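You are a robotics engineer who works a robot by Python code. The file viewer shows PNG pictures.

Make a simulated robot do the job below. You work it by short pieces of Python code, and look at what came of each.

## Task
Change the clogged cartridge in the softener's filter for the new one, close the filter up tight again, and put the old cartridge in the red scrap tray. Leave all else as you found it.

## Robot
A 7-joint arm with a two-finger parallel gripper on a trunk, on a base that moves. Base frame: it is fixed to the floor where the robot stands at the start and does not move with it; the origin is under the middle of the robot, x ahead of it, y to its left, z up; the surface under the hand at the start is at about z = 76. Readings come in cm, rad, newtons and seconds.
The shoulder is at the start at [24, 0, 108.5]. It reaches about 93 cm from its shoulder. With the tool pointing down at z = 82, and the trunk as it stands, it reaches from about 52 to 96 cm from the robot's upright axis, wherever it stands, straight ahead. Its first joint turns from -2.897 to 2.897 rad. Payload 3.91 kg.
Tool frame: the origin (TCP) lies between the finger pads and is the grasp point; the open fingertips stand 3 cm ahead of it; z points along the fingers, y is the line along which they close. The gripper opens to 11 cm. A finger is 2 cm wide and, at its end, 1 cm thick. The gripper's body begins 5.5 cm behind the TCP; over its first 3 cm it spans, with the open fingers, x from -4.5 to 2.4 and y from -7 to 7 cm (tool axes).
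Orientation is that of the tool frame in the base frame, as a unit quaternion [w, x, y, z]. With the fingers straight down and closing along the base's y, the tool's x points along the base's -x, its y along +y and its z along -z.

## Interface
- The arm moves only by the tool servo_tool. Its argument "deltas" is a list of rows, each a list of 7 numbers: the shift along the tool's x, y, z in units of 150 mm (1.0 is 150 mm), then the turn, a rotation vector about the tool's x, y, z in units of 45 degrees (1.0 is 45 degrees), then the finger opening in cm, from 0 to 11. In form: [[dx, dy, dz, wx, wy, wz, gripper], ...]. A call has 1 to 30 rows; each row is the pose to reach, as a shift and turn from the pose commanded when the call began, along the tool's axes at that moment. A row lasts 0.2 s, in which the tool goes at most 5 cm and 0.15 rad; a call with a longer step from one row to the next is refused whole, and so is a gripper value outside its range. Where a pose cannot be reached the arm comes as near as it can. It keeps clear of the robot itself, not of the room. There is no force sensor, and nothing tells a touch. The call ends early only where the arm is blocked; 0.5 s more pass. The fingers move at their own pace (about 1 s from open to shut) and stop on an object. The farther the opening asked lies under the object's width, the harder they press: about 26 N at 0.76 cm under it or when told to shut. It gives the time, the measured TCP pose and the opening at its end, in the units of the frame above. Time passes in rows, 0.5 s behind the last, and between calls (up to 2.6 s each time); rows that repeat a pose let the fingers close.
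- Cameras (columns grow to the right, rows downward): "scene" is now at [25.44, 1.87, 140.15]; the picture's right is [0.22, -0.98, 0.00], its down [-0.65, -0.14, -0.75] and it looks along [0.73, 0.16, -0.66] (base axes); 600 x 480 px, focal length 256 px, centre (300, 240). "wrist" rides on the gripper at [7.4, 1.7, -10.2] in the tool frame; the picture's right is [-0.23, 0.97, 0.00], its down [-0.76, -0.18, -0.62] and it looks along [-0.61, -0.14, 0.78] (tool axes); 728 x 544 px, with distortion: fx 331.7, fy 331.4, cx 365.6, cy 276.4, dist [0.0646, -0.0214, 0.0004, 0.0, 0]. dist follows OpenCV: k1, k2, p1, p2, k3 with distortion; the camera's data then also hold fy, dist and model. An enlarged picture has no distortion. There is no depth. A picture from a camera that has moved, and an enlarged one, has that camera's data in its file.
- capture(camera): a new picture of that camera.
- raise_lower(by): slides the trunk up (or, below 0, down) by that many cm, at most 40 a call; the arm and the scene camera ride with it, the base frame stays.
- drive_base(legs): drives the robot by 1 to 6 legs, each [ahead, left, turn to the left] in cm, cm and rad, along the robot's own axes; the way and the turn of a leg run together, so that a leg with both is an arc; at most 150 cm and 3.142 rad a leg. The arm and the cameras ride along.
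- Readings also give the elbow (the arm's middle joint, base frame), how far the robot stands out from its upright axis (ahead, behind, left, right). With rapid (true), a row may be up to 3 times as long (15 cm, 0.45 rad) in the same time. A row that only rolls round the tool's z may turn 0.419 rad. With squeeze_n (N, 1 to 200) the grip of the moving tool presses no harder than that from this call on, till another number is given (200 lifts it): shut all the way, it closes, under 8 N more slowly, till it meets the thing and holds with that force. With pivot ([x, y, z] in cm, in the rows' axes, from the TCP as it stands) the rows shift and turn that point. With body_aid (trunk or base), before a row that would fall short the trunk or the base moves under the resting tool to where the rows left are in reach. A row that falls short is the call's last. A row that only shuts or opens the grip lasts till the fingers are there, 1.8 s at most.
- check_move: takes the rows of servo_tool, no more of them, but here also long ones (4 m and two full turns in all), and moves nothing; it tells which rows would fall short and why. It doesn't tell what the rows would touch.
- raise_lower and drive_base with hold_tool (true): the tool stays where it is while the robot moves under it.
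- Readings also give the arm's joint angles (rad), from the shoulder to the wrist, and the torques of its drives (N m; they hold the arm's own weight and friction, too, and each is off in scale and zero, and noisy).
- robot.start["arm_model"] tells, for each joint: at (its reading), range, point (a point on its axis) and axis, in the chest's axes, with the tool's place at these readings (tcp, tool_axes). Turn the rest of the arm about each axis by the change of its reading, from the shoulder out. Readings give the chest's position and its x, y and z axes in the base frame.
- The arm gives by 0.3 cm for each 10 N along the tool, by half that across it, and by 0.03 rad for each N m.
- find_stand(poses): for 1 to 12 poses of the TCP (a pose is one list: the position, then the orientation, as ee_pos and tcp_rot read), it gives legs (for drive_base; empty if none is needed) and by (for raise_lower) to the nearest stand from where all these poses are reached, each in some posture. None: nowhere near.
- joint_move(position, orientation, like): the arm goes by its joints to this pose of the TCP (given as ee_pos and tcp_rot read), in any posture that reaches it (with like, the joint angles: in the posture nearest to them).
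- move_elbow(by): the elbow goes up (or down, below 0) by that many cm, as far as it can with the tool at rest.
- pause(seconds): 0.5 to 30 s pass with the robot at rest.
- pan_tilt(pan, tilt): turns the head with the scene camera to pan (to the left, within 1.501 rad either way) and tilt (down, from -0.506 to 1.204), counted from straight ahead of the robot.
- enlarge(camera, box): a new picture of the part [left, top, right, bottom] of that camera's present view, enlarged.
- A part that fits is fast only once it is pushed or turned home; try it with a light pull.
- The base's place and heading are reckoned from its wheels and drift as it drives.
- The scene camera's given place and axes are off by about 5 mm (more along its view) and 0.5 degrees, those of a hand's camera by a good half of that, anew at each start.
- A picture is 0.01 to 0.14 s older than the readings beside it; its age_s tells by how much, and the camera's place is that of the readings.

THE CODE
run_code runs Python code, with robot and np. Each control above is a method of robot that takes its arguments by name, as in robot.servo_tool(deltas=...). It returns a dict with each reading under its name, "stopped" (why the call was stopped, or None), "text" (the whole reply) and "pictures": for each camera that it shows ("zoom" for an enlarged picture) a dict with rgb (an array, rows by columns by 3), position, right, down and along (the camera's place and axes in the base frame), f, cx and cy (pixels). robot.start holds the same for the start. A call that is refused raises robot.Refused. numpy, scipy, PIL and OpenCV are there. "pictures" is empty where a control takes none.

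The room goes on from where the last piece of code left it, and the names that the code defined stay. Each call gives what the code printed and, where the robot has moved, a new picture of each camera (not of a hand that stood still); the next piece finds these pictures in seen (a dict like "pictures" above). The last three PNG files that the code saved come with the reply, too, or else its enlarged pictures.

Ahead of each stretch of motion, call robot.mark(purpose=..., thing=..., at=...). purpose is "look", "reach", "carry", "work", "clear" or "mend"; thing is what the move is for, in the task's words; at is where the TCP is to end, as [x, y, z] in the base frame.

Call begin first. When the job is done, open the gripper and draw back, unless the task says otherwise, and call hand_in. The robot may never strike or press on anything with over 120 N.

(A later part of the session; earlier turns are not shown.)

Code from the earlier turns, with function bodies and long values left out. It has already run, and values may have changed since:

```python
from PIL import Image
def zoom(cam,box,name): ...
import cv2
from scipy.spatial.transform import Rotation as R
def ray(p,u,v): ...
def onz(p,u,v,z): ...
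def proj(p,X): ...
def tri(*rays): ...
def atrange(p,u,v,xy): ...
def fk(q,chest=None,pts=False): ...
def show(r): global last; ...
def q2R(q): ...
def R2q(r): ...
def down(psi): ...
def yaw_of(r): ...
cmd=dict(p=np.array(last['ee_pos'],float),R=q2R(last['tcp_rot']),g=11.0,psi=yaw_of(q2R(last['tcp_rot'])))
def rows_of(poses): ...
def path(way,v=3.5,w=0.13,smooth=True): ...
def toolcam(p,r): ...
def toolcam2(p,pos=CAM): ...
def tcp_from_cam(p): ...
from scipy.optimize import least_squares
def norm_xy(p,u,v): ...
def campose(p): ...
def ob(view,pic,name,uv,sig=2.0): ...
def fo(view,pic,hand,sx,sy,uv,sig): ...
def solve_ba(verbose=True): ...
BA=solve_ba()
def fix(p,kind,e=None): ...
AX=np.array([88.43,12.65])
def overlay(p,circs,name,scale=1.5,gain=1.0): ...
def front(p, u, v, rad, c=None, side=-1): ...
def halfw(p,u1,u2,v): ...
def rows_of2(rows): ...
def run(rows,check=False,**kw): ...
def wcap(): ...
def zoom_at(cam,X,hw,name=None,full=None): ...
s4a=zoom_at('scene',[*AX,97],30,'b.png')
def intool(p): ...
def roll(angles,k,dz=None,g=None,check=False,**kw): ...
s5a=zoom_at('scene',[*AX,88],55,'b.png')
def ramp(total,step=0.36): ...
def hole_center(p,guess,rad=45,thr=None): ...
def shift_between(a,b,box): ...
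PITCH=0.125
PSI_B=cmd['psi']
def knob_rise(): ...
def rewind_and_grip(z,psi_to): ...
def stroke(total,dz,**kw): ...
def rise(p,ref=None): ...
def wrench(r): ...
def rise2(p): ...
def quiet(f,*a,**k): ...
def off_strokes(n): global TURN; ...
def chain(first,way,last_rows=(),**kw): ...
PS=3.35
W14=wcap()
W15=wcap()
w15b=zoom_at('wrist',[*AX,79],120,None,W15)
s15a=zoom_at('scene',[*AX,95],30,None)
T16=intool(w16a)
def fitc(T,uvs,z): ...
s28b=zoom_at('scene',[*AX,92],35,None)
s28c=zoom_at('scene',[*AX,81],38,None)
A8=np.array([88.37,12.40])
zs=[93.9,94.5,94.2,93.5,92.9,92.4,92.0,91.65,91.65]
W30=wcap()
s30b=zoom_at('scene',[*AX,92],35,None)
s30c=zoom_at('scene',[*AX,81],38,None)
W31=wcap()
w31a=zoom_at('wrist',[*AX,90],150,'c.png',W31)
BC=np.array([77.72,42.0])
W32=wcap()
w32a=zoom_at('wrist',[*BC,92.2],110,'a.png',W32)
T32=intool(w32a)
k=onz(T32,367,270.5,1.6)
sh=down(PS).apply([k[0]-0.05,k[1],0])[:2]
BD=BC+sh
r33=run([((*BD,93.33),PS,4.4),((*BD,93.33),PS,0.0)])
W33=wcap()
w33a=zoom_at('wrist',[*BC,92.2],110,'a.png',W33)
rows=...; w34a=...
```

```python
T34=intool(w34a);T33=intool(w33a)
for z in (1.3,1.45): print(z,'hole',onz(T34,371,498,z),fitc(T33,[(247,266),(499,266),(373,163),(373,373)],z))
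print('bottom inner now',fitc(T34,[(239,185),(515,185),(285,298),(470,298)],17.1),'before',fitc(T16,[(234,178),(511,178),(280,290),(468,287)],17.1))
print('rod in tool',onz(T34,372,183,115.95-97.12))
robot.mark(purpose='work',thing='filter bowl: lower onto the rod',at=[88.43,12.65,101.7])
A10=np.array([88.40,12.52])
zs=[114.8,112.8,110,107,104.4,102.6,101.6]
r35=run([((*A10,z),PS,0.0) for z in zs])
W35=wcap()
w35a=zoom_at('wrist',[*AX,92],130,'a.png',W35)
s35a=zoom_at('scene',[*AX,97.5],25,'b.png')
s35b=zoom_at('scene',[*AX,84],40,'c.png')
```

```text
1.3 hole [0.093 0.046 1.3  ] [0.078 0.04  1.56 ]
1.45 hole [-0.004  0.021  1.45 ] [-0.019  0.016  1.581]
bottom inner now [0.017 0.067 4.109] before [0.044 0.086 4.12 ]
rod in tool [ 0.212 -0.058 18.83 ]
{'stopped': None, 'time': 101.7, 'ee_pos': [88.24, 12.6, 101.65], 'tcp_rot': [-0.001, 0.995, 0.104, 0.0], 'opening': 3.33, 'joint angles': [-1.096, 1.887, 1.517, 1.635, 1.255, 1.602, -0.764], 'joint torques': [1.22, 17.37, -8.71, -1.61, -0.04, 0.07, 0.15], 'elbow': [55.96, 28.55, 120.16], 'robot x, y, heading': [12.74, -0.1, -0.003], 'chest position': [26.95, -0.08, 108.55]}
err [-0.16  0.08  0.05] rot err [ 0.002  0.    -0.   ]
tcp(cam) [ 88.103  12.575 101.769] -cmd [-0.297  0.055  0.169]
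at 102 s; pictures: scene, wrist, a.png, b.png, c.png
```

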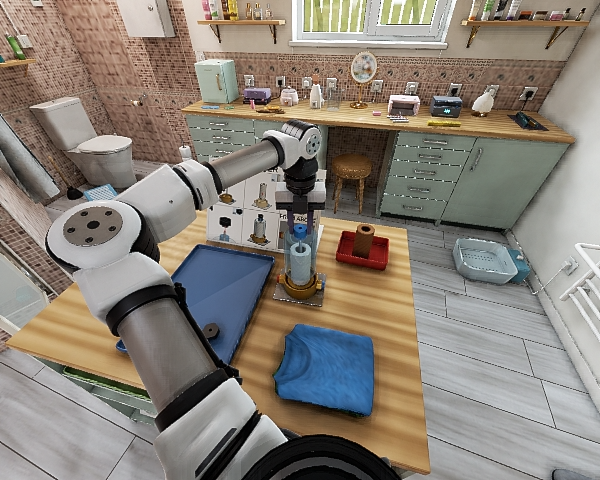

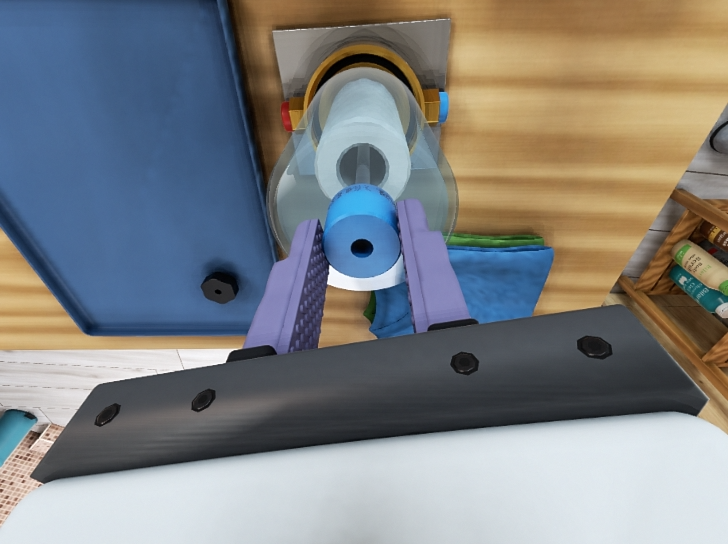

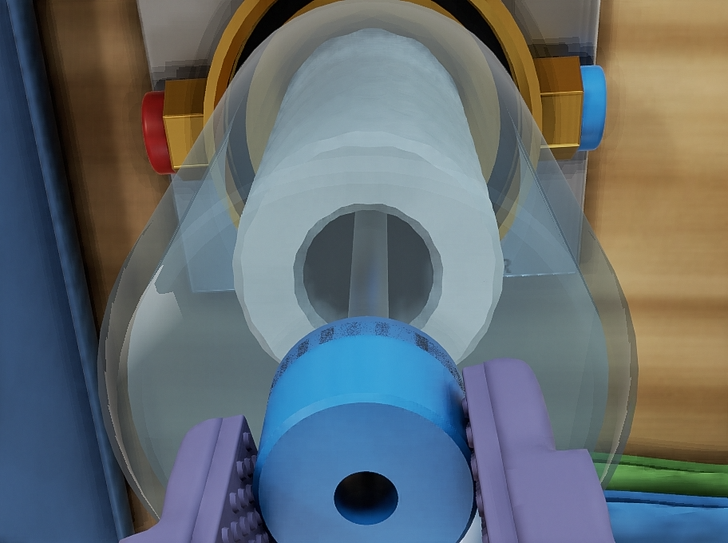

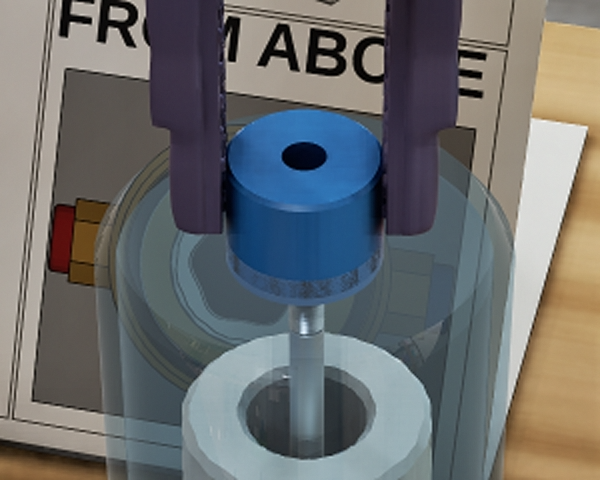

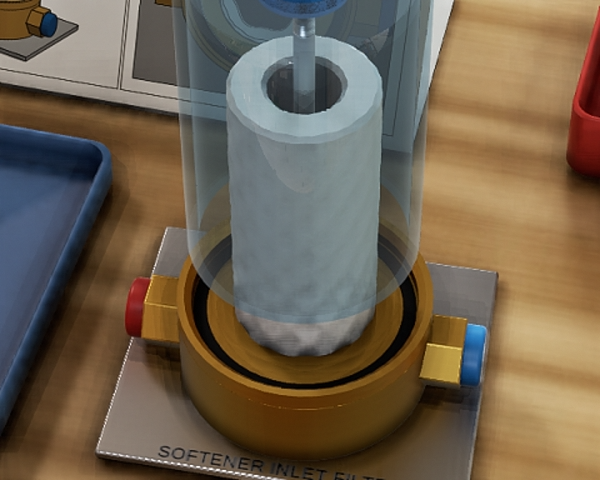

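```python
T35=intool(w35a);T31=intool(w31a)
for z in (9.3,9.4,9.5): print('cart',z,fitc(T35,[(293,273),(443,273),(368,204),(313,322),(424,322),(316,223),(420,223)],z))
print('hole',onz(T35,366,498,1.38))
for z in (0.45,0.55): print('cart in W31',fitc(T31,[(264,348),(461,348),(362,269),(300,413),(425,413)],z))
# thread-start ring of the rod in W31, for the cartridge's offset from the rod
print('scene neck x from height',onz(s35a,304,156,101.72-1.38), 'ref',onz(s15a,*hole_center(s15a,(305,233),30)[0],95.45) if 0 else '')
def plate_fit(W,uvs,names):
    T=intool(W);t,Rt=tcp_from_cam(W)
    def res(x):
        Rr=R.from_rotvec(x[3:])*Rt
        X=Rr.inv().apply(np.array([BA['P'][n] for n in names])-x[:3])
        return np.r_[(proj(T,X)-np.array(uvs)).ravel()/0.4,x[3:]/0.002,(x[2]-t[2])/0.07]
    s=least_squares(res,np.r_[t,0,0,0]);Rr=R.from_rotvec(s.x[3:])*Rt
    return s.x[:3],Rr.inv().apply(np.array([88.42,12.68,97.12])-s.x[:3])
def corners(W,names):
    g=cv2.cvtColor(W['rgb'],cv2.COLOR_RGB2GRAY);return proj(fix(W,'w'),[BA['P'][n] for n in names])
for n,W in (('14',W14),('15',W15),('35',W35)): print(n,corners(W,['fl','fr']))
def crop(W,uv,h=14,s=12):
    u,v=int(round(uv[0])),int(round(uv[1]));return cv2.resize(W['rgb'][v-h:v+h,u-h:u+h],None,fx=s,fy=s,interpolation=cv2.INTER_CUBIC),(u-h,v-h)
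ims=[];
for W in (W14,W15,W35):
    cs=[crop(W,uv) for uv in corners(W,['fl','fr'])];print([c[1] for c in cs]);ims.append(np.vstack([c[0] for c in cs]))
Image.fromarray(np.hstack(ims)).save('a.png')
```

```text
cart 9.3 [0.291 0.064 1.561]
cart 9.4 [0.254 0.054 1.569]
cart 9.5 [0.217 0.045 1.577]
hole [0.038 0.031 1.38 ]
cart in W31 [-0.065 -0.001  1.605]
cart in W31 [-0.136 -0.019  1.62 ]
scene neck x from height [ 87.989  12.675 100.34 ] ref 
14 [[261.519  40.952]
 [466.388  28.458]]
15 [[258.774  39.047]
 [464.305  24.406]]
35 [[270.283  29.147]
 [449.903  16.231]]
[(248, 27), (452, 14)]
[(245, 25), (450, 10)]
[(256, 15), (436, 2)]
at 102 s; pictures: a.png
```

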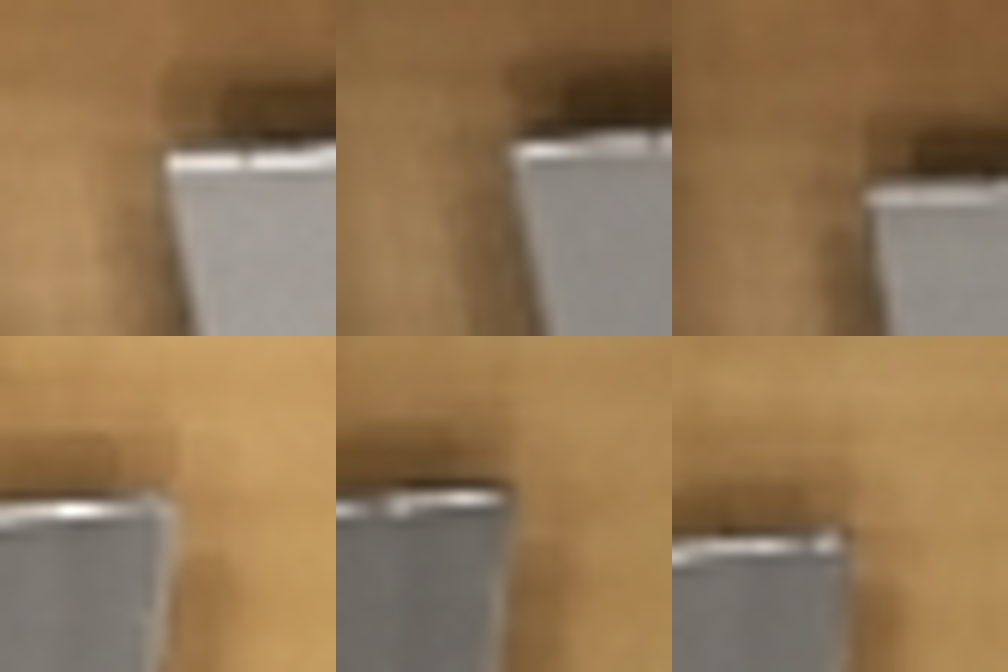

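```python
A11=np.array([88.56,12.53])
robot.mark(purpose='work',thing='filter bowl: seat in the head',at=[88.43,12.65,96.8])
r36=run([((*A11,z),PS,0.0) for z in (101.45,101.1,100.7,100.2)])
W36=wcap()
s36a=zoom_at('scene',[*AX,97.5],25,'c.png')
w36a=zoom_at('wrist',[*AX,92],130,None,W36)
if r36['ee_pos'][2]<100.5 and r36['joint torques'][1]>15.5:
    A12=np.array([88.45,12.52])
    r37=run([((*A11,99.4),PS,0.0),((*A11,98.6),PS,0.0)]+[((*A12,z),PS,0.0) for z in (98.0,97.5,97.0,96.6,96.3)])
    W37=wcap()
    w37a=zoom_at('wrist',[*AX,95.5],110,'a.png',W37)
    s37a=zoom_at('scene',[*AX,88],55,'b.png')
```

```text
{'stopped': None, 'time': 102.9, 'ee_pos': [88.49, 12.46, 100.15], 'tcp_rot': [-0.001, 0.995, 0.104, -0.001], 'opening': 3.33, 'joint angles': [-1.089, 1.868, 1.539, 1.635, 1.274, 1.585, -0.766], 'joint torques': [1.38, 17.43, -8.58, -1.2, 0.01, -0.07, 0.18], 'elbow': [55.91, 28.99, 119.27], 'robot x, y, heading': [12.74, -0.1, -0.003], 'chest position': [26.94, -0.08, 108.55]}
err [-0.07 -0.07 -0.05] rot err [ 0.002  0.002 -0.   ]
tcp(cam) [ 88.471  12.644 100.321] -cmd [-0.089  0.114  0.121]
{'stopped': None, 'time': 104.6, 'ee_pos': [88.37, 12.61, 97.18], 'tcp_rot': [-0.001, 0.995, 0.103, 0.0], 'opening': 3.33, 'joint angles': [-1.089, 1.829, 1.583, 1.662, 1.316, 1.538, -0.778], 'joint torques': [2.12, 12.2, -2.49, 0.19, -0.03, -0.16, 0.12], 'elbow': [56.53, 29.15, 117.52], 'robot x, y, heading': [12.74, -0.1, -0.003], 'chest position': [27.01, -0.07, 108.67]}
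err [-0.08  0.09  0.88] rot err [ 0.002  0.    -0.002]
tcp(cam) [88.455 12.562 97.081] -cmd [0.005 0.042 0.781]
at 105 s; pictures: scene, wrist, c.png, a.png, b.png
```

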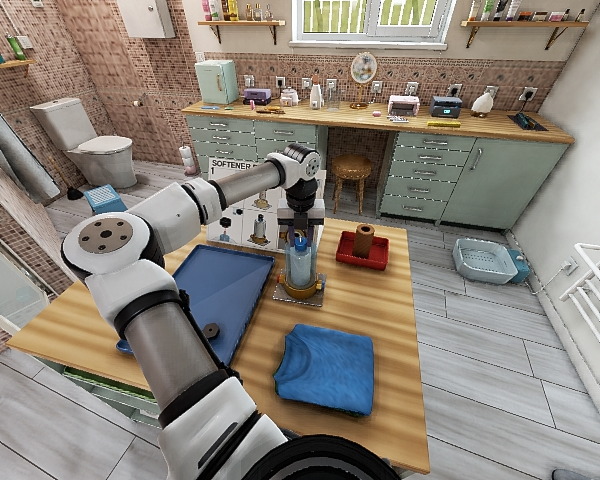

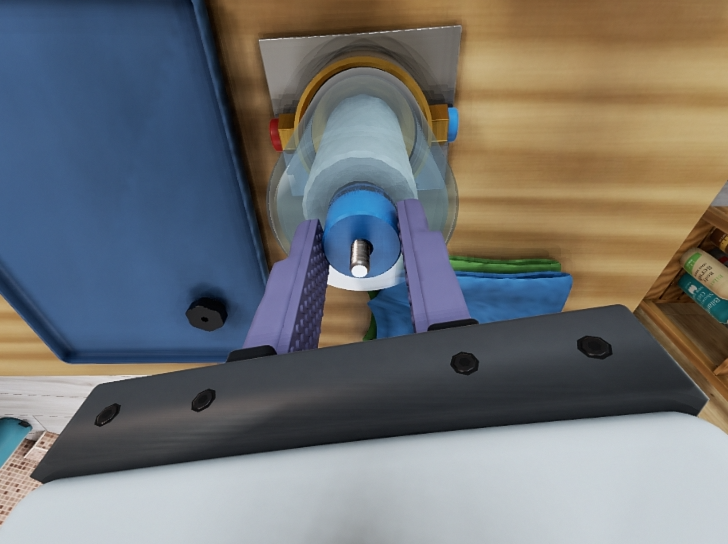

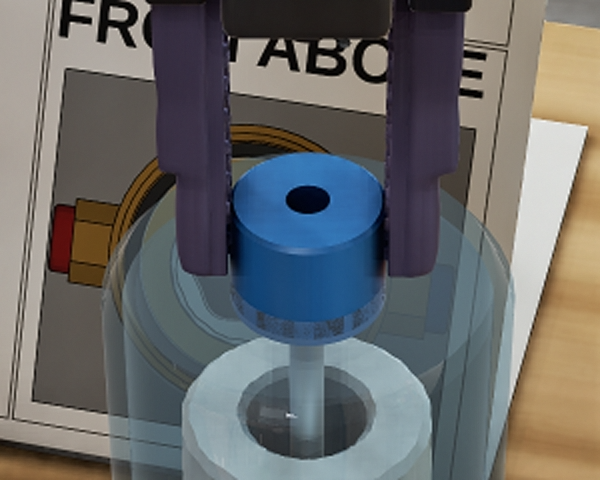

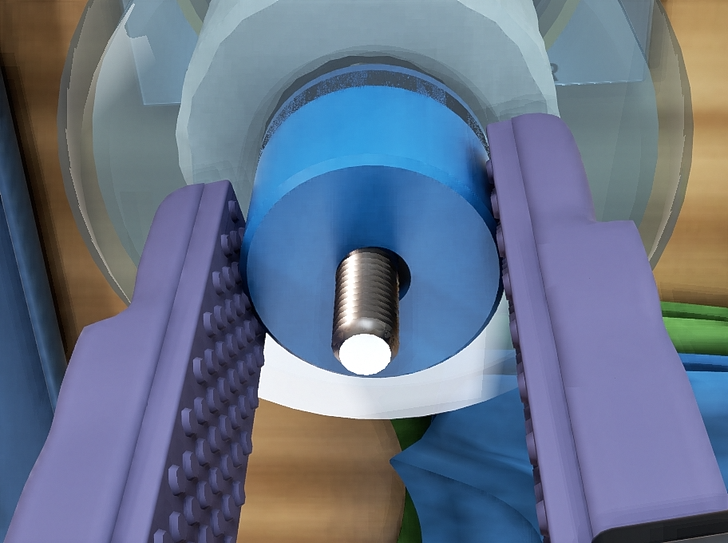

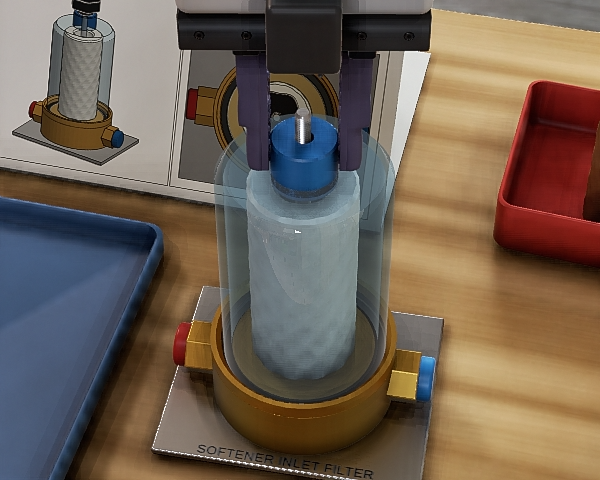

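```python
s37b=zoom_at('scene',[*AX,95],30,None)
print([(p['cx'],p['cy']) for p in (s15a,s37b,s5a,s37a)])
Image.fromarray(np.hstack([s15a['rgb'][150:400,180:430],s37b['rgb'][150:400,180:430]])).resize((1250,625),Image.BICUBIC).save('a.png')
Image.fromarray(np.hstack([s5a['rgb'][260:470,190:420],s37a['rgb'][260:470,190:420]])).resize((1380,630),Image.BICUBIC).save('b.png')
w37b=zoom_at('wrist',[*AX,79],120,None,W37)
Image.fromarray(np.hstack([w15b['rgb'][:380,100:630],w37b['rgb'][:380,100:630]])).save('c.png')
```

```text
[(300.0, 220.0), (300.0, 220.0), (300.0, 130.9), (300.0, 130.9)]
at 105 s; pictures: a.png, b.png, c.png
```

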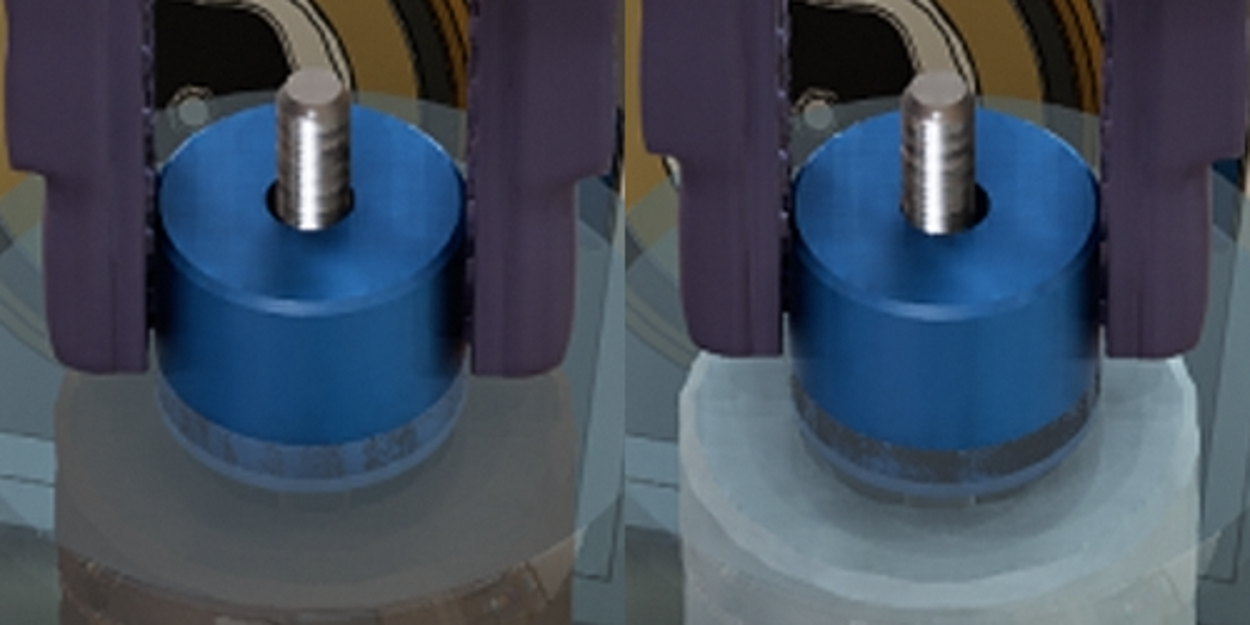

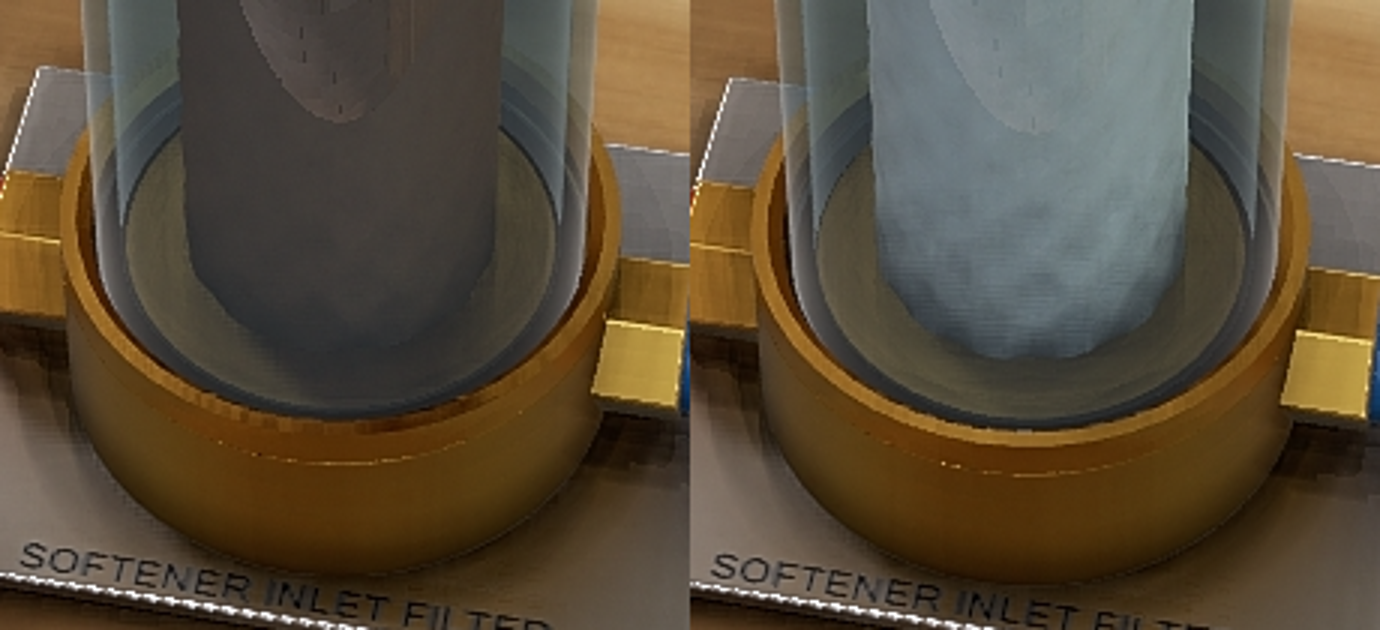

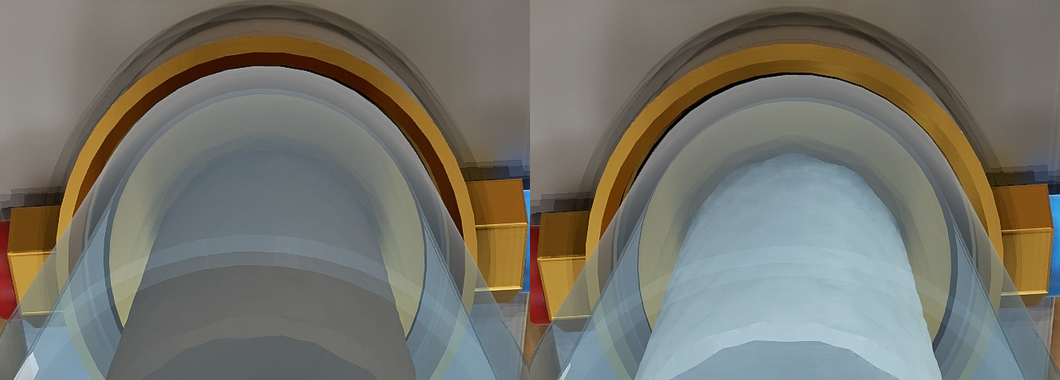

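```python
robot.mark(purpose='clear',thing='filter bowl',at=[88.43,12.65,101.5])
A13=np.array([88.45,12.62])
r38=run([((*A13,96.9),PS,0.0),((*A13,96.9),PS,6.2)])
W38=wcap();w38a=zoom_at('wrist',[*AX,95.5],110,'c.png',W38)
KQ=np.array([67.5,32.05])
robot.mark(purpose='reach',thing='filter knob',at=[67.42,32.2,80.05])
rows=chain([((*A13,98.6),PS,6.2)],[((*A13,101.6),PS+0.03,6.2),((85,16,102.4),3.48,6.2),((76,24,98),3.8,6.2),((68.5,31,87),4.1,6.2),((*KQ,83.5),4.15,6.2),((*KQ,79.9),4.15,6.2)],v=3.8)
r39=run(rows,check=True)
W39=wcap()
w39a=zoom_at('wrist',[*KQ,79],110,'a.png',W39)
s39a=zoom_at('scene',[*AX,88],55,'b.png')
```

```text
{'stopped': None, 'time': 105.5, 'ee_pos': [88.51, 12.62, 96.97], 'tcp_rot': [-0.001, 0.995, 0.103, 0.0], 'opening': 6.2, 'joint angles': [-1.093, 1.831, 1.581, 1.663, 1.314, 1.538, -0.777], 'joint torques': [1.33, 16.76, -7.85, -0.75, 0.01, -0.01, 0.16], 'elbow': [56.47, 29.04, 117.8], 'robot x, y, heading': [12.74, -0.1, -0.003], 'chest position': [26.94, -0.09, 108.6]}
err [0.06 0.   0.07] rot err [ 0.002  0.    -0.002]
tcp(cam) [88.39  12.556 97.147] -cmd [-0.06  -0.064  0.247]
check: every row is in reach
{'stopped': None, 'time': 108.7, 'ee_pos': [67.52, 32.08, 80.0], 'tcp_rot': [-0.003, 0.876, 0.483, 0.001], 'opening': 6.2, 'joint angles': [-1.77, 1.681, 1.857, 1.991, 1.59, 1.267, -1.22], 'joint torques': [1.6, 15.65, -7.72, 0.89, 0.03, -0.02, 0.11], 'elbow': [33.16, 35.74, 111.11], 'robot x, y, heading': [12.74, -0.1, -0.003], 'chest position': [27.0, -0.15, 108.32]}
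err [0.02 0.03 0.1 ] rot err [ 0.006  0.001 -0.001]
tcp(cam) [67.627 32.036 79.95 ] -cmd [ 0.127 -0.014  0.05 ]
at 109 s; pictures: scene, wrist, c.png, a.png, b.png
```

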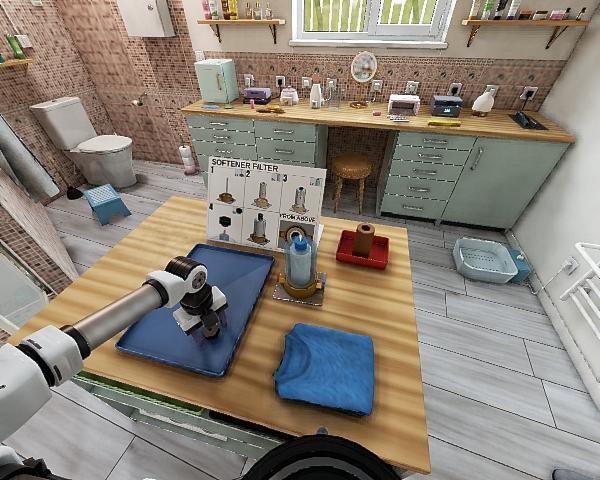

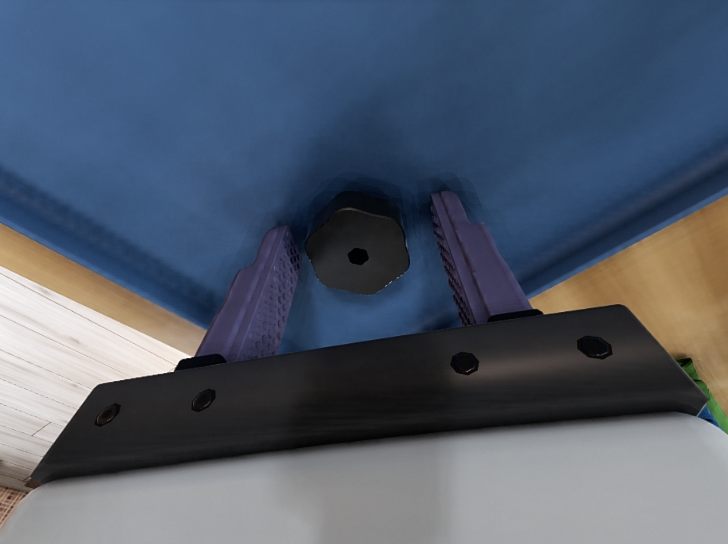

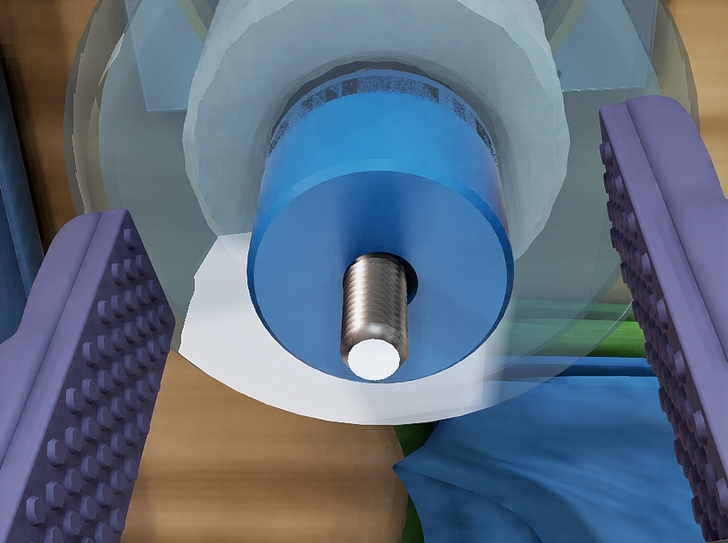

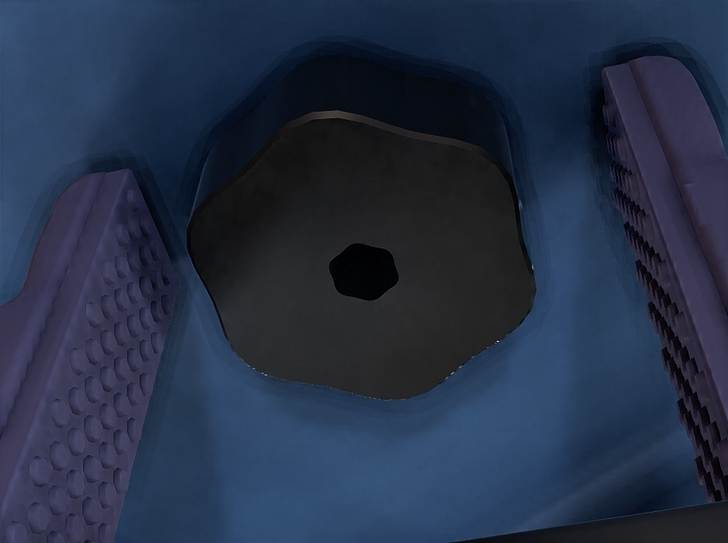

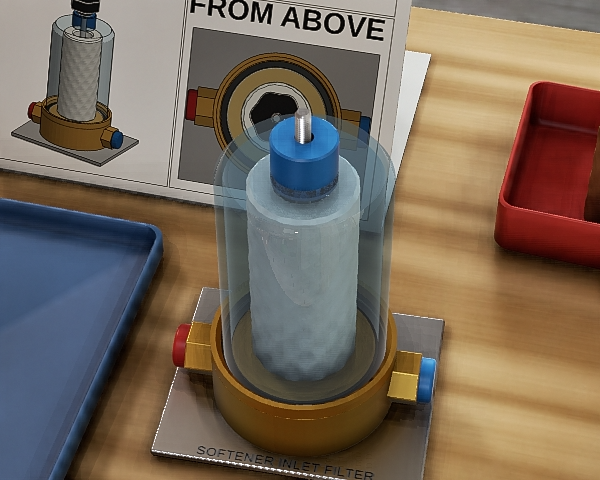

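```python
T39=intool(w39a)
for z in (0.9,1.05):
    c0=onz(T39,364,271.5,z);print(z,c0,np.mean([np.linalg.norm(onz(T39,*uv,z)-c0) for uv in [(330,111),(500,160),(536,292),(400,398),(243,357),(188,228)]]))
sh=down(4.15).apply([-0.02,-0.12,0])[:2]
KR=KQ+sh
r40=run([((*KR,79.92),4.15,5.2),((*KR,79.92),4.15,0.0)])
W40=wcap();w40a=zoom_at('wrist',[*KQ,79],110,'c.png',W40)
if 4.1<r40['opening']<4.4:
    robot.mark(purpose='carry',thing='filter knob onto the rod',at=[88.43,12.65,101.4])
    A14=np.array([88.45,12.55])
    rows=chain([((*KR,80.8),4.15,0.0)],[((*KR,84.5),4.2,0),((70,29.5,91),4.45,0),((77,23,100),4.9,0),((85,15.8,103),5.3,0),((88.2,12.8,102.4),5.45,0),((*A14,101.3),5.45,0)],v=3.8)
    r41=run(rows,check=True)
    W41=wcap()
    w41a=zoom_at('wrist',[*AX,97],110,'a.png',W41)
    s41a=zoom_at('scene',[*AX,97.5],25,'b.png')
```

```text
0.9 [ 0.006 -0.126  0.9  ] 2.1508952688012397
1.05 [-0.096 -0.154  1.05 ] 2.1801931243496284
{'stopped': None, 'time': 110.0, 'ee_pos': [67.44, 32.09, 79.85], 'tcp_rot': [-0.003, 0.876, 0.483, 0.001], 'opening': 4.24, 'joint angles': [-1.775, 1.682, 1.857, 1.995, 1.59, 1.267, -1.22], 'joint torques': [1.34, 15.34, -7.67, 0.93, -0.02, -0.02, 0.15], 'elbow': [33.16, 35.79, 111.24], 'robot x, y, heading': [12.74, -0.1, -0.003], 'chest position': [26.99, -0.15, 108.32]}
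err [ 0.052 -0.007 -0.07 ] rot err [ 0.006  0.001 -0.001]
tcp(cam) [67.622 32.139 79.965] -cmd [0.234 0.042 0.045]
check: every row is in reach
{'stopped': None, 'time': 113.3, 'ee_pos': [88.39, 12.31, 101.32], 'tcp_rot': [-0.002, 0.403, 0.915, 0.001], 'opening': 4.24, 'joint angles': [-1.089, 1.955, 1.585, 1.627, 1.19, 1.539, -2.841], 'joint torques': [1.49, 16.48, -7.93, -2.09, 0.04, 0.02, 0.19], 'elbow': [55.94, 27.99, 121.87], 'robot x, y, heading': [12.74, -0.1, -0.003], 'chest position': [26.96, -0.08, 108.42]}
err [-0.06 -0.24  0.02] rot err [0.003 0.003 0.003]
tcp(cam) [ 88.413  12.464 101.524] -cmd [-0.037 -0.086  0.224]
at 113 s; pictures: scene, wrist, c.png, a.png, b.png
```

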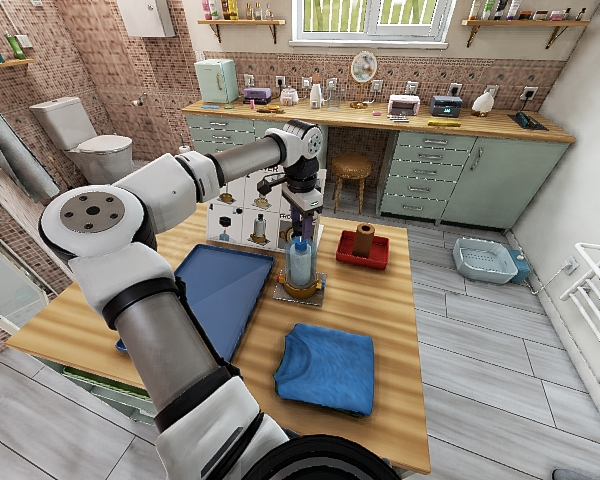

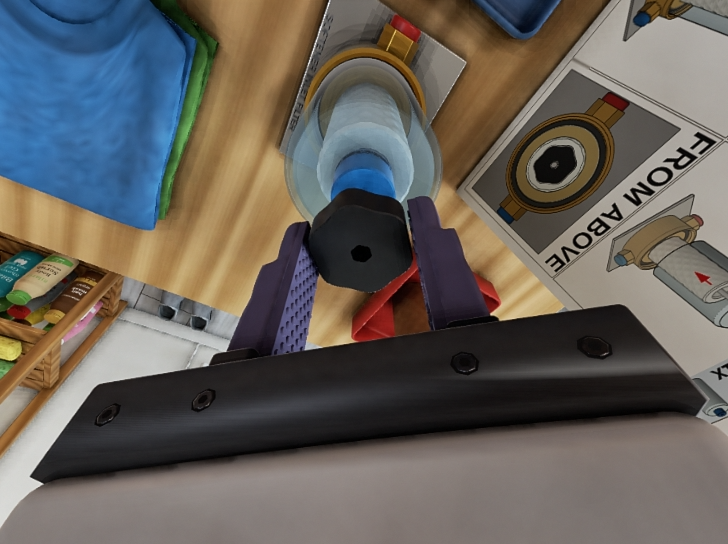

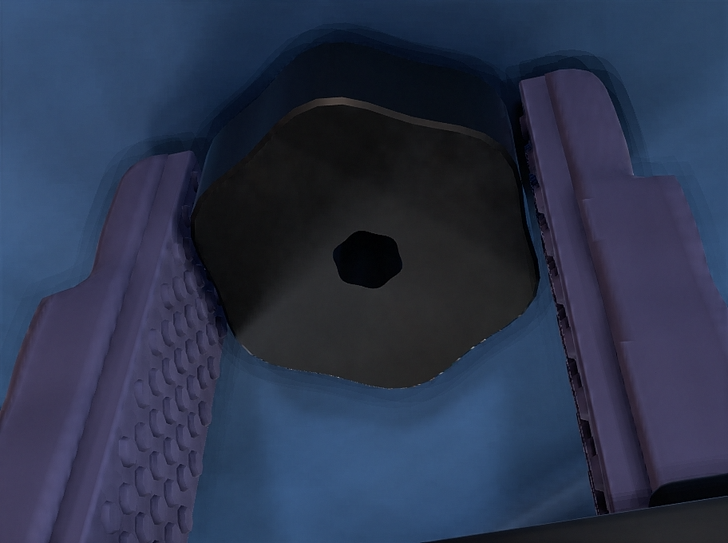

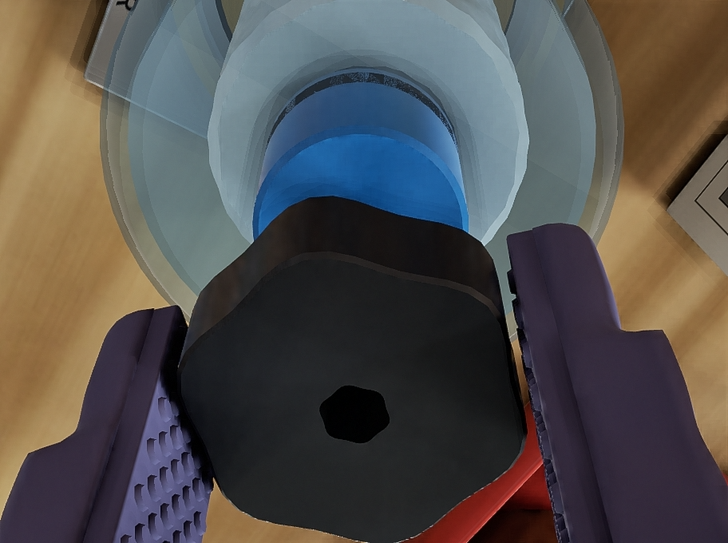

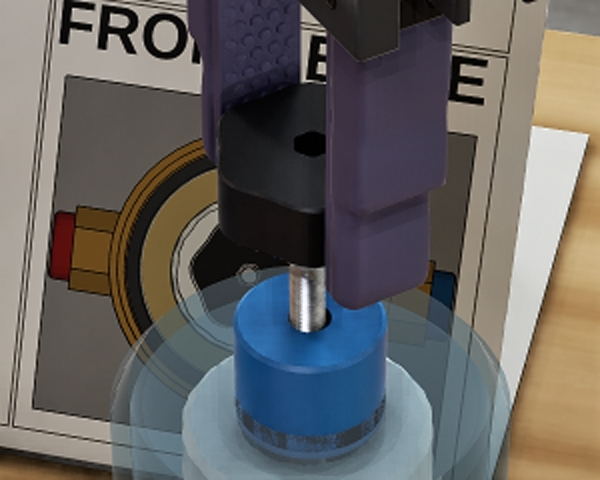

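```python
T41=intool(w41a);Rt=down(5.45)
print('knob',[onz(T41,354,414,z) for z in (0.9,1.0)])
for z in (5.85,6.0):
    c=fitc(T41,[(258,232),(462,228),(361,134),(290,163),(432,161)],z);print('neck',z,c,Rt.apply([c[0],c[1],0]))
T38=intool(w38a);n=onz(T38,380,284,1.6);t=onz(T38,374,359.5,1.6-1.68);print('neck-rod in base',down(PS).apply(n-t))
print('scene',halfw(s41a,293,332,144),halfw(s41a,289,325,290),halfw(s41a,234,387,340))
print('scene hole',onz(s41a,312.5,144,101.42-0.95))
```

```text
knob [array([0.109, 0.018, 0.9  ]), array([0.042, 0.   , 1.   ])]
neck 5.85 [0.065 0.058 1.588] [-0.001  0.088  0.   ]
neck 6.0 [-0.005  0.041  1.603] [0.033 0.024 0.   ]
neck-rod in base [-0.085 -0.06  -1.68 ]
scene [np.float64(-0.3435882637098788), np.float64(0.4753323102556747)] [np.float64(-0.4533244176432916), np.float64(0.33440666962708293)] [np.float64(-1.682878205145174), np.float64(1.7120986547727428)]
scene hole [ 88.42  12.58 100.47]
at 113 s; pictures: none, as the robot has not moved
```

```python
A15=np.array([88.51,12.66])
robot.mark(purpose='work',thing='filter knob: set on the thread',at=[88.43,12.65,99.5])
r42=run([((*A15,z),5.45,0.0) for z in (101.15,100.8,100.4,99.95)])
W42=wcap()
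s42a=zoom_at('scene',[*AX,97.5],25,'c.png')
if r42['ee_pos'][2]<100.25 and r42['joint torques'][1]>15.0:
    A16=np.array([88.47,12.60])
    r43=run([((*A16,z),5.45,0.0) for z in (99.6,99.3,99.05)])
    W43=wcap()
    w43a=zoom_at('wrist',[*AX,98],110,'a.png',W43)
    s43a=zoom_at('scene',[*AX,97],30,'b.png')
```

```text
{'stopped': None, 'time': 114.5, 'ee_pos': [88.34, 12.61, 100.08], 'tcp_rot': [-0.003, 0.405, 0.915, 0.0], 'opening': 4.24, 'joint angles': [-1.087, 1.937, 1.604, 1.632, 1.206, 1.522, -2.84], 'joint torques': [1.36, 16.66, -7.57, -2.79, 0.35, -0.16, 0.18], 'elbow': [55.58, 27.96, 121.21], 'robot x, y, heading': [12.74, -0.1, -0.003], 'chest position': [26.96, -0.09, 108.42]}
err [-0.17 -0.05  0.13] rot err [ 0.002  0.005 -0.   ]
tcp(cam) [ 88.499  12.758 100.144] -cmd [-0.011  0.098  0.194]
{'stopped': None, 'time': 115.3, 'ee_pos': [88.49, 12.67, 99.46], 'tcp_rot': [-0.002, 0.404, 0.915, 0.0], 'opening': 4.24, 'joint angles': [-1.089, 1.93, 1.613, 1.641, 1.215, 1.51, -2.845], 'joint torques': [1.65, 14.31, -5.15, -0.98, 0.26, -0.26, 0.08], 'elbow': [55.9, 28.0, 121.14], 'robot x, y, heading': [12.74, -0.1, -0.003], 'chest position': [26.92, -0.09, 108.44]}
err [0.02 0.07 0.41] rot err [0.002 0.004 0.002]
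tcp(cam) [88.484 12.648 99.457] -cmd [0.014 0.048 0.407]
at 115 s; pictures: scene, wrist, c.png, a.png, b.png
```

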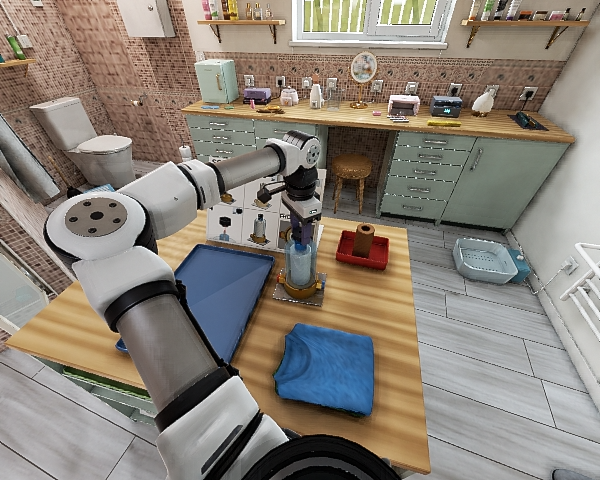

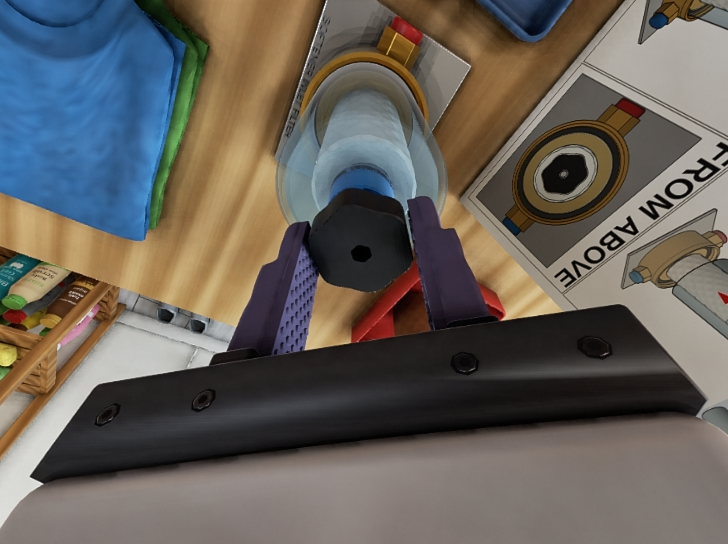

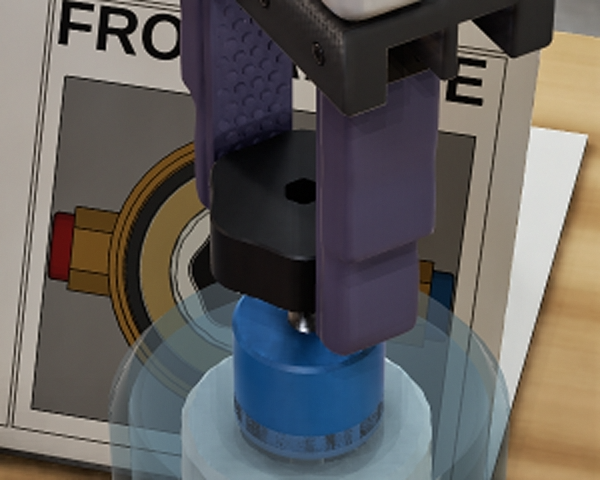

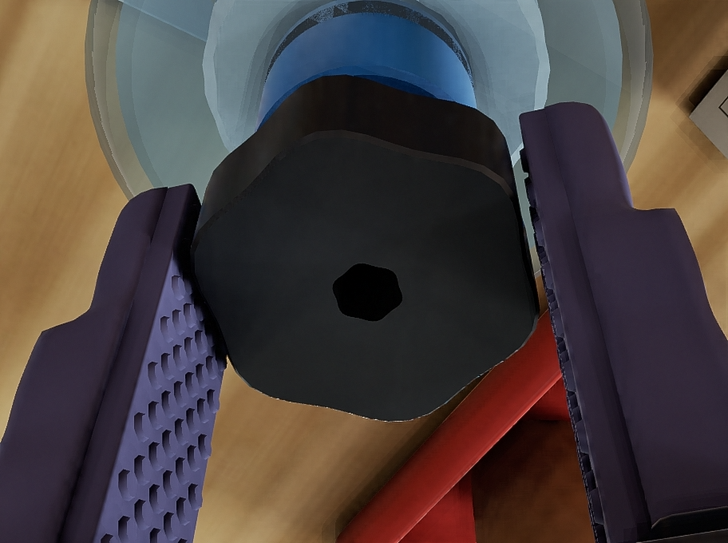

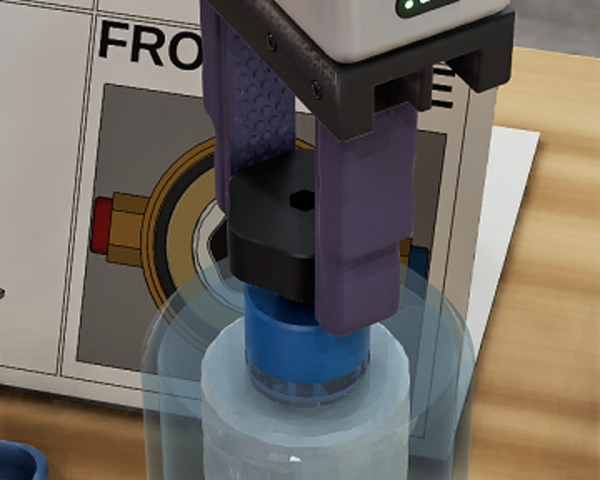

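```python
robot.mark(purpose='work',thing='filter knob: screw on',at=[88.43,12.65,99.3])
def knob_z(s):
    """knob top over its first seated height, from the hole against the card and the bowl's neck"""
    g=cv2.GaussianBlur(s['rgb'].astype(np.float32).mean(2),(0,0),1.0)
    sub=g[180:240,288:311].mean(1);lo=sub.min();hi=np.percentile(sub,80);m=np.clip((hi-sub)/(hi-lo),0,1)
    i=np.argmax(m);w=np.where(np.abs(np.arange(60)-i)<=14,m,0);w=np.where(w>0.3,w,0)
    v=180+(w*np.arange(60)).sum()/w.sum()
    n,q=shift_between(s43a,s,(245,345,312,412))
    return v,n[1],v-n[1],q
print('start',knob_z(s43a))
r44=stroke(-5.76,0.0);ON=5.76
s44a=zoom_at('scene',[*AX,97],30,'b.png');print(knob_z(s44a))
W44=wcap();w44a=zoom_at('wrist',[*AX,98],110,'a.png',W44)
```

```text
start (np.float64(199.93610910728952), np.float32(0.011498057), np.float64(199.92461105000606), 0.9999992847442627)
{'stopped': None, 'time': 119.1, 'ee_pos': [88.37, 12.58, 99.36], 'tcp_rot': [-0.001, 0.155, 0.988, -0.001], 'opening': 4.24, 'joint angles': [-1.07, 1.669, 1.374, 1.642, 1.456, 1.759, 2.855], 'joint torques': [0.14, 16.0, -6.71, -0.75, 0.86, -0.05, 0.22], 'elbow': [57.14, 29.52, 112.61], 'robot x, y, heading': [12.74, -0.1, -0.005], 'chest position': [26.92, -0.11, 108.45]}
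err [-0.1  -0.02  0.31] rot err [-0.002  0.002 -0.001]
(np.float64(203.99831173157824), np.float32(0.37744114), np.float64(203.62087059354914), 0.9373685121536255)
tcp(cam) [88.439 12.607 99.462] -cmd [-0.031  0.007  0.412]
at 119 s; pictures: scene, wrist, b.png, a.png
```

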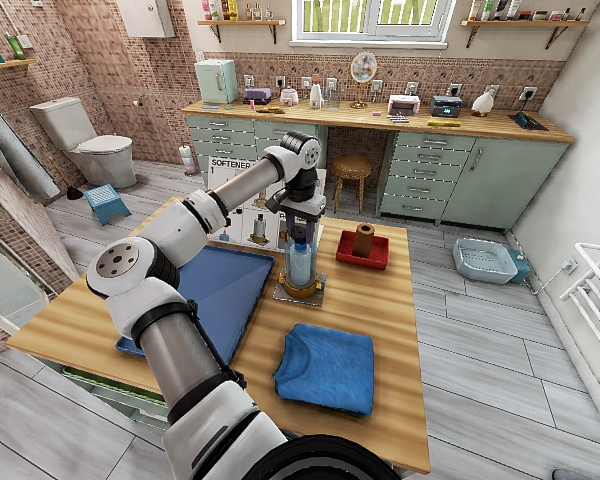

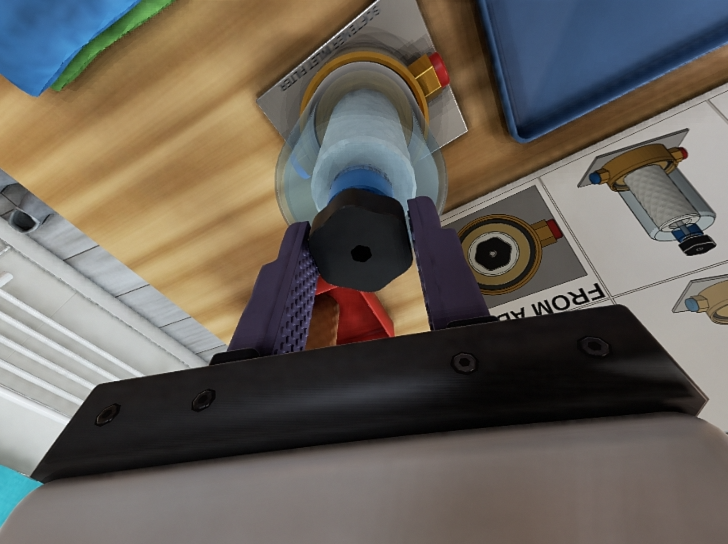

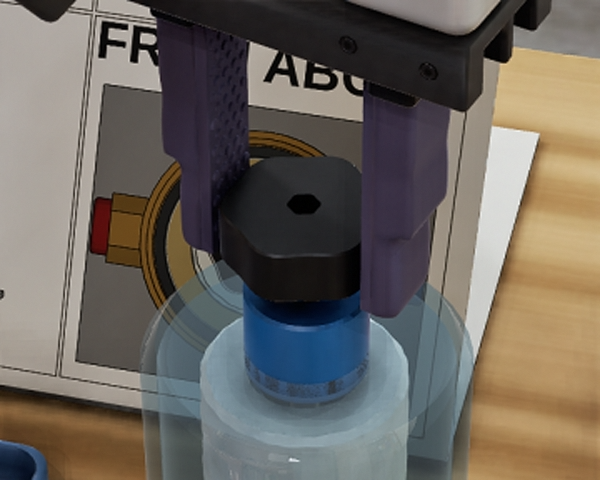

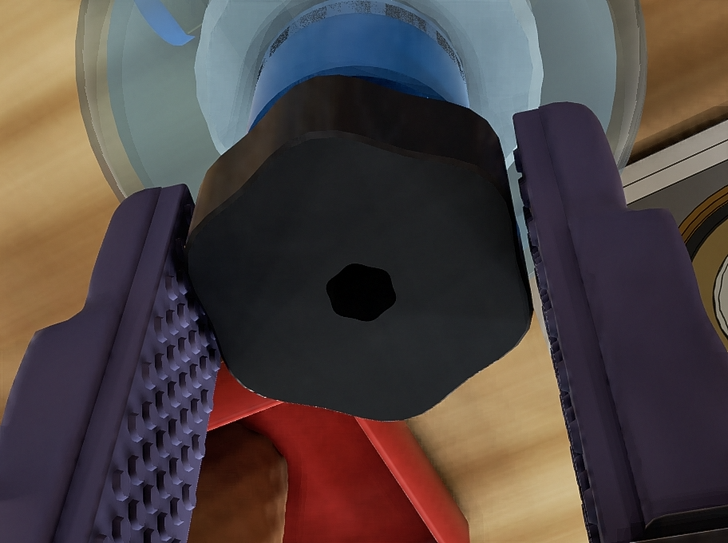

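```python
print('orig',shift_between(s43a,s4a,(245,345,312,412)),knob_z(s4a))
def on_strokes(n,total=5.76):
    global ON
    for i in range(n):
        z=99.38-ON/2/np.pi*PITCH
        ra=quiet(rewind_and_grip,z,PSI_B)
        if ra['stopped'] or not 4.1<ra['opening']<4.4: print('grip?',ra['text']);return
        wa=robot.capture(camera='wrist')['pictures']['wrist']
        r=quiet(stroke,-total,-0.15);ON+=total
        s=zoom_at('scene',[*AX,97],30,'b.png')
        wb=robot.capture(camera='wrist')['pictures']['wrist']
        Image.fromarray(np.hstack([cv2.resize(w['rgb'][170:310,290:430],None,fx=4,fy=4,interpolation=cv2.INTER_CUBIC) for w in (wa,wb)])).save('a.png')
        print('turns %.2f'%(ON/2/np.pi),np.round(knob_z(s),2),'err',np.array(r['ee_pos'])-cmd['p'],r['joint torques'],r['robot x, y, heading'])
        if r['stopped'] or abs(r['joint torques'][6]-0.14)>0.2: print('stop');return
on_strokes(2)
```

```text
orig (array([-2.282,  2.225], dtype=float32), 0.640108048915863) (np.float64(217.86609345209524), np.float32(2.225009), np.float64(215.64108448755667), 0.640108048915863)
turns 1.83 [205.22  -2.55 207.77   0.93] err [-0.18   0.02   0.115] [1.3, 16.62, -7.62, -0.08, 0.42, -0.41, 0.22] [12.74, -0.1, -0.003]
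turns 2.75 [212.79   2.28 210.51   0.94] err [-0.07  -0.07   0.089] [0.08, 16.9, -7.68, -0.46, 0.3, 0.7, 0.12] [12.74, -0.1, -0.005]
at 137 s; pictures: scene, wrist, b.png, a.png
```

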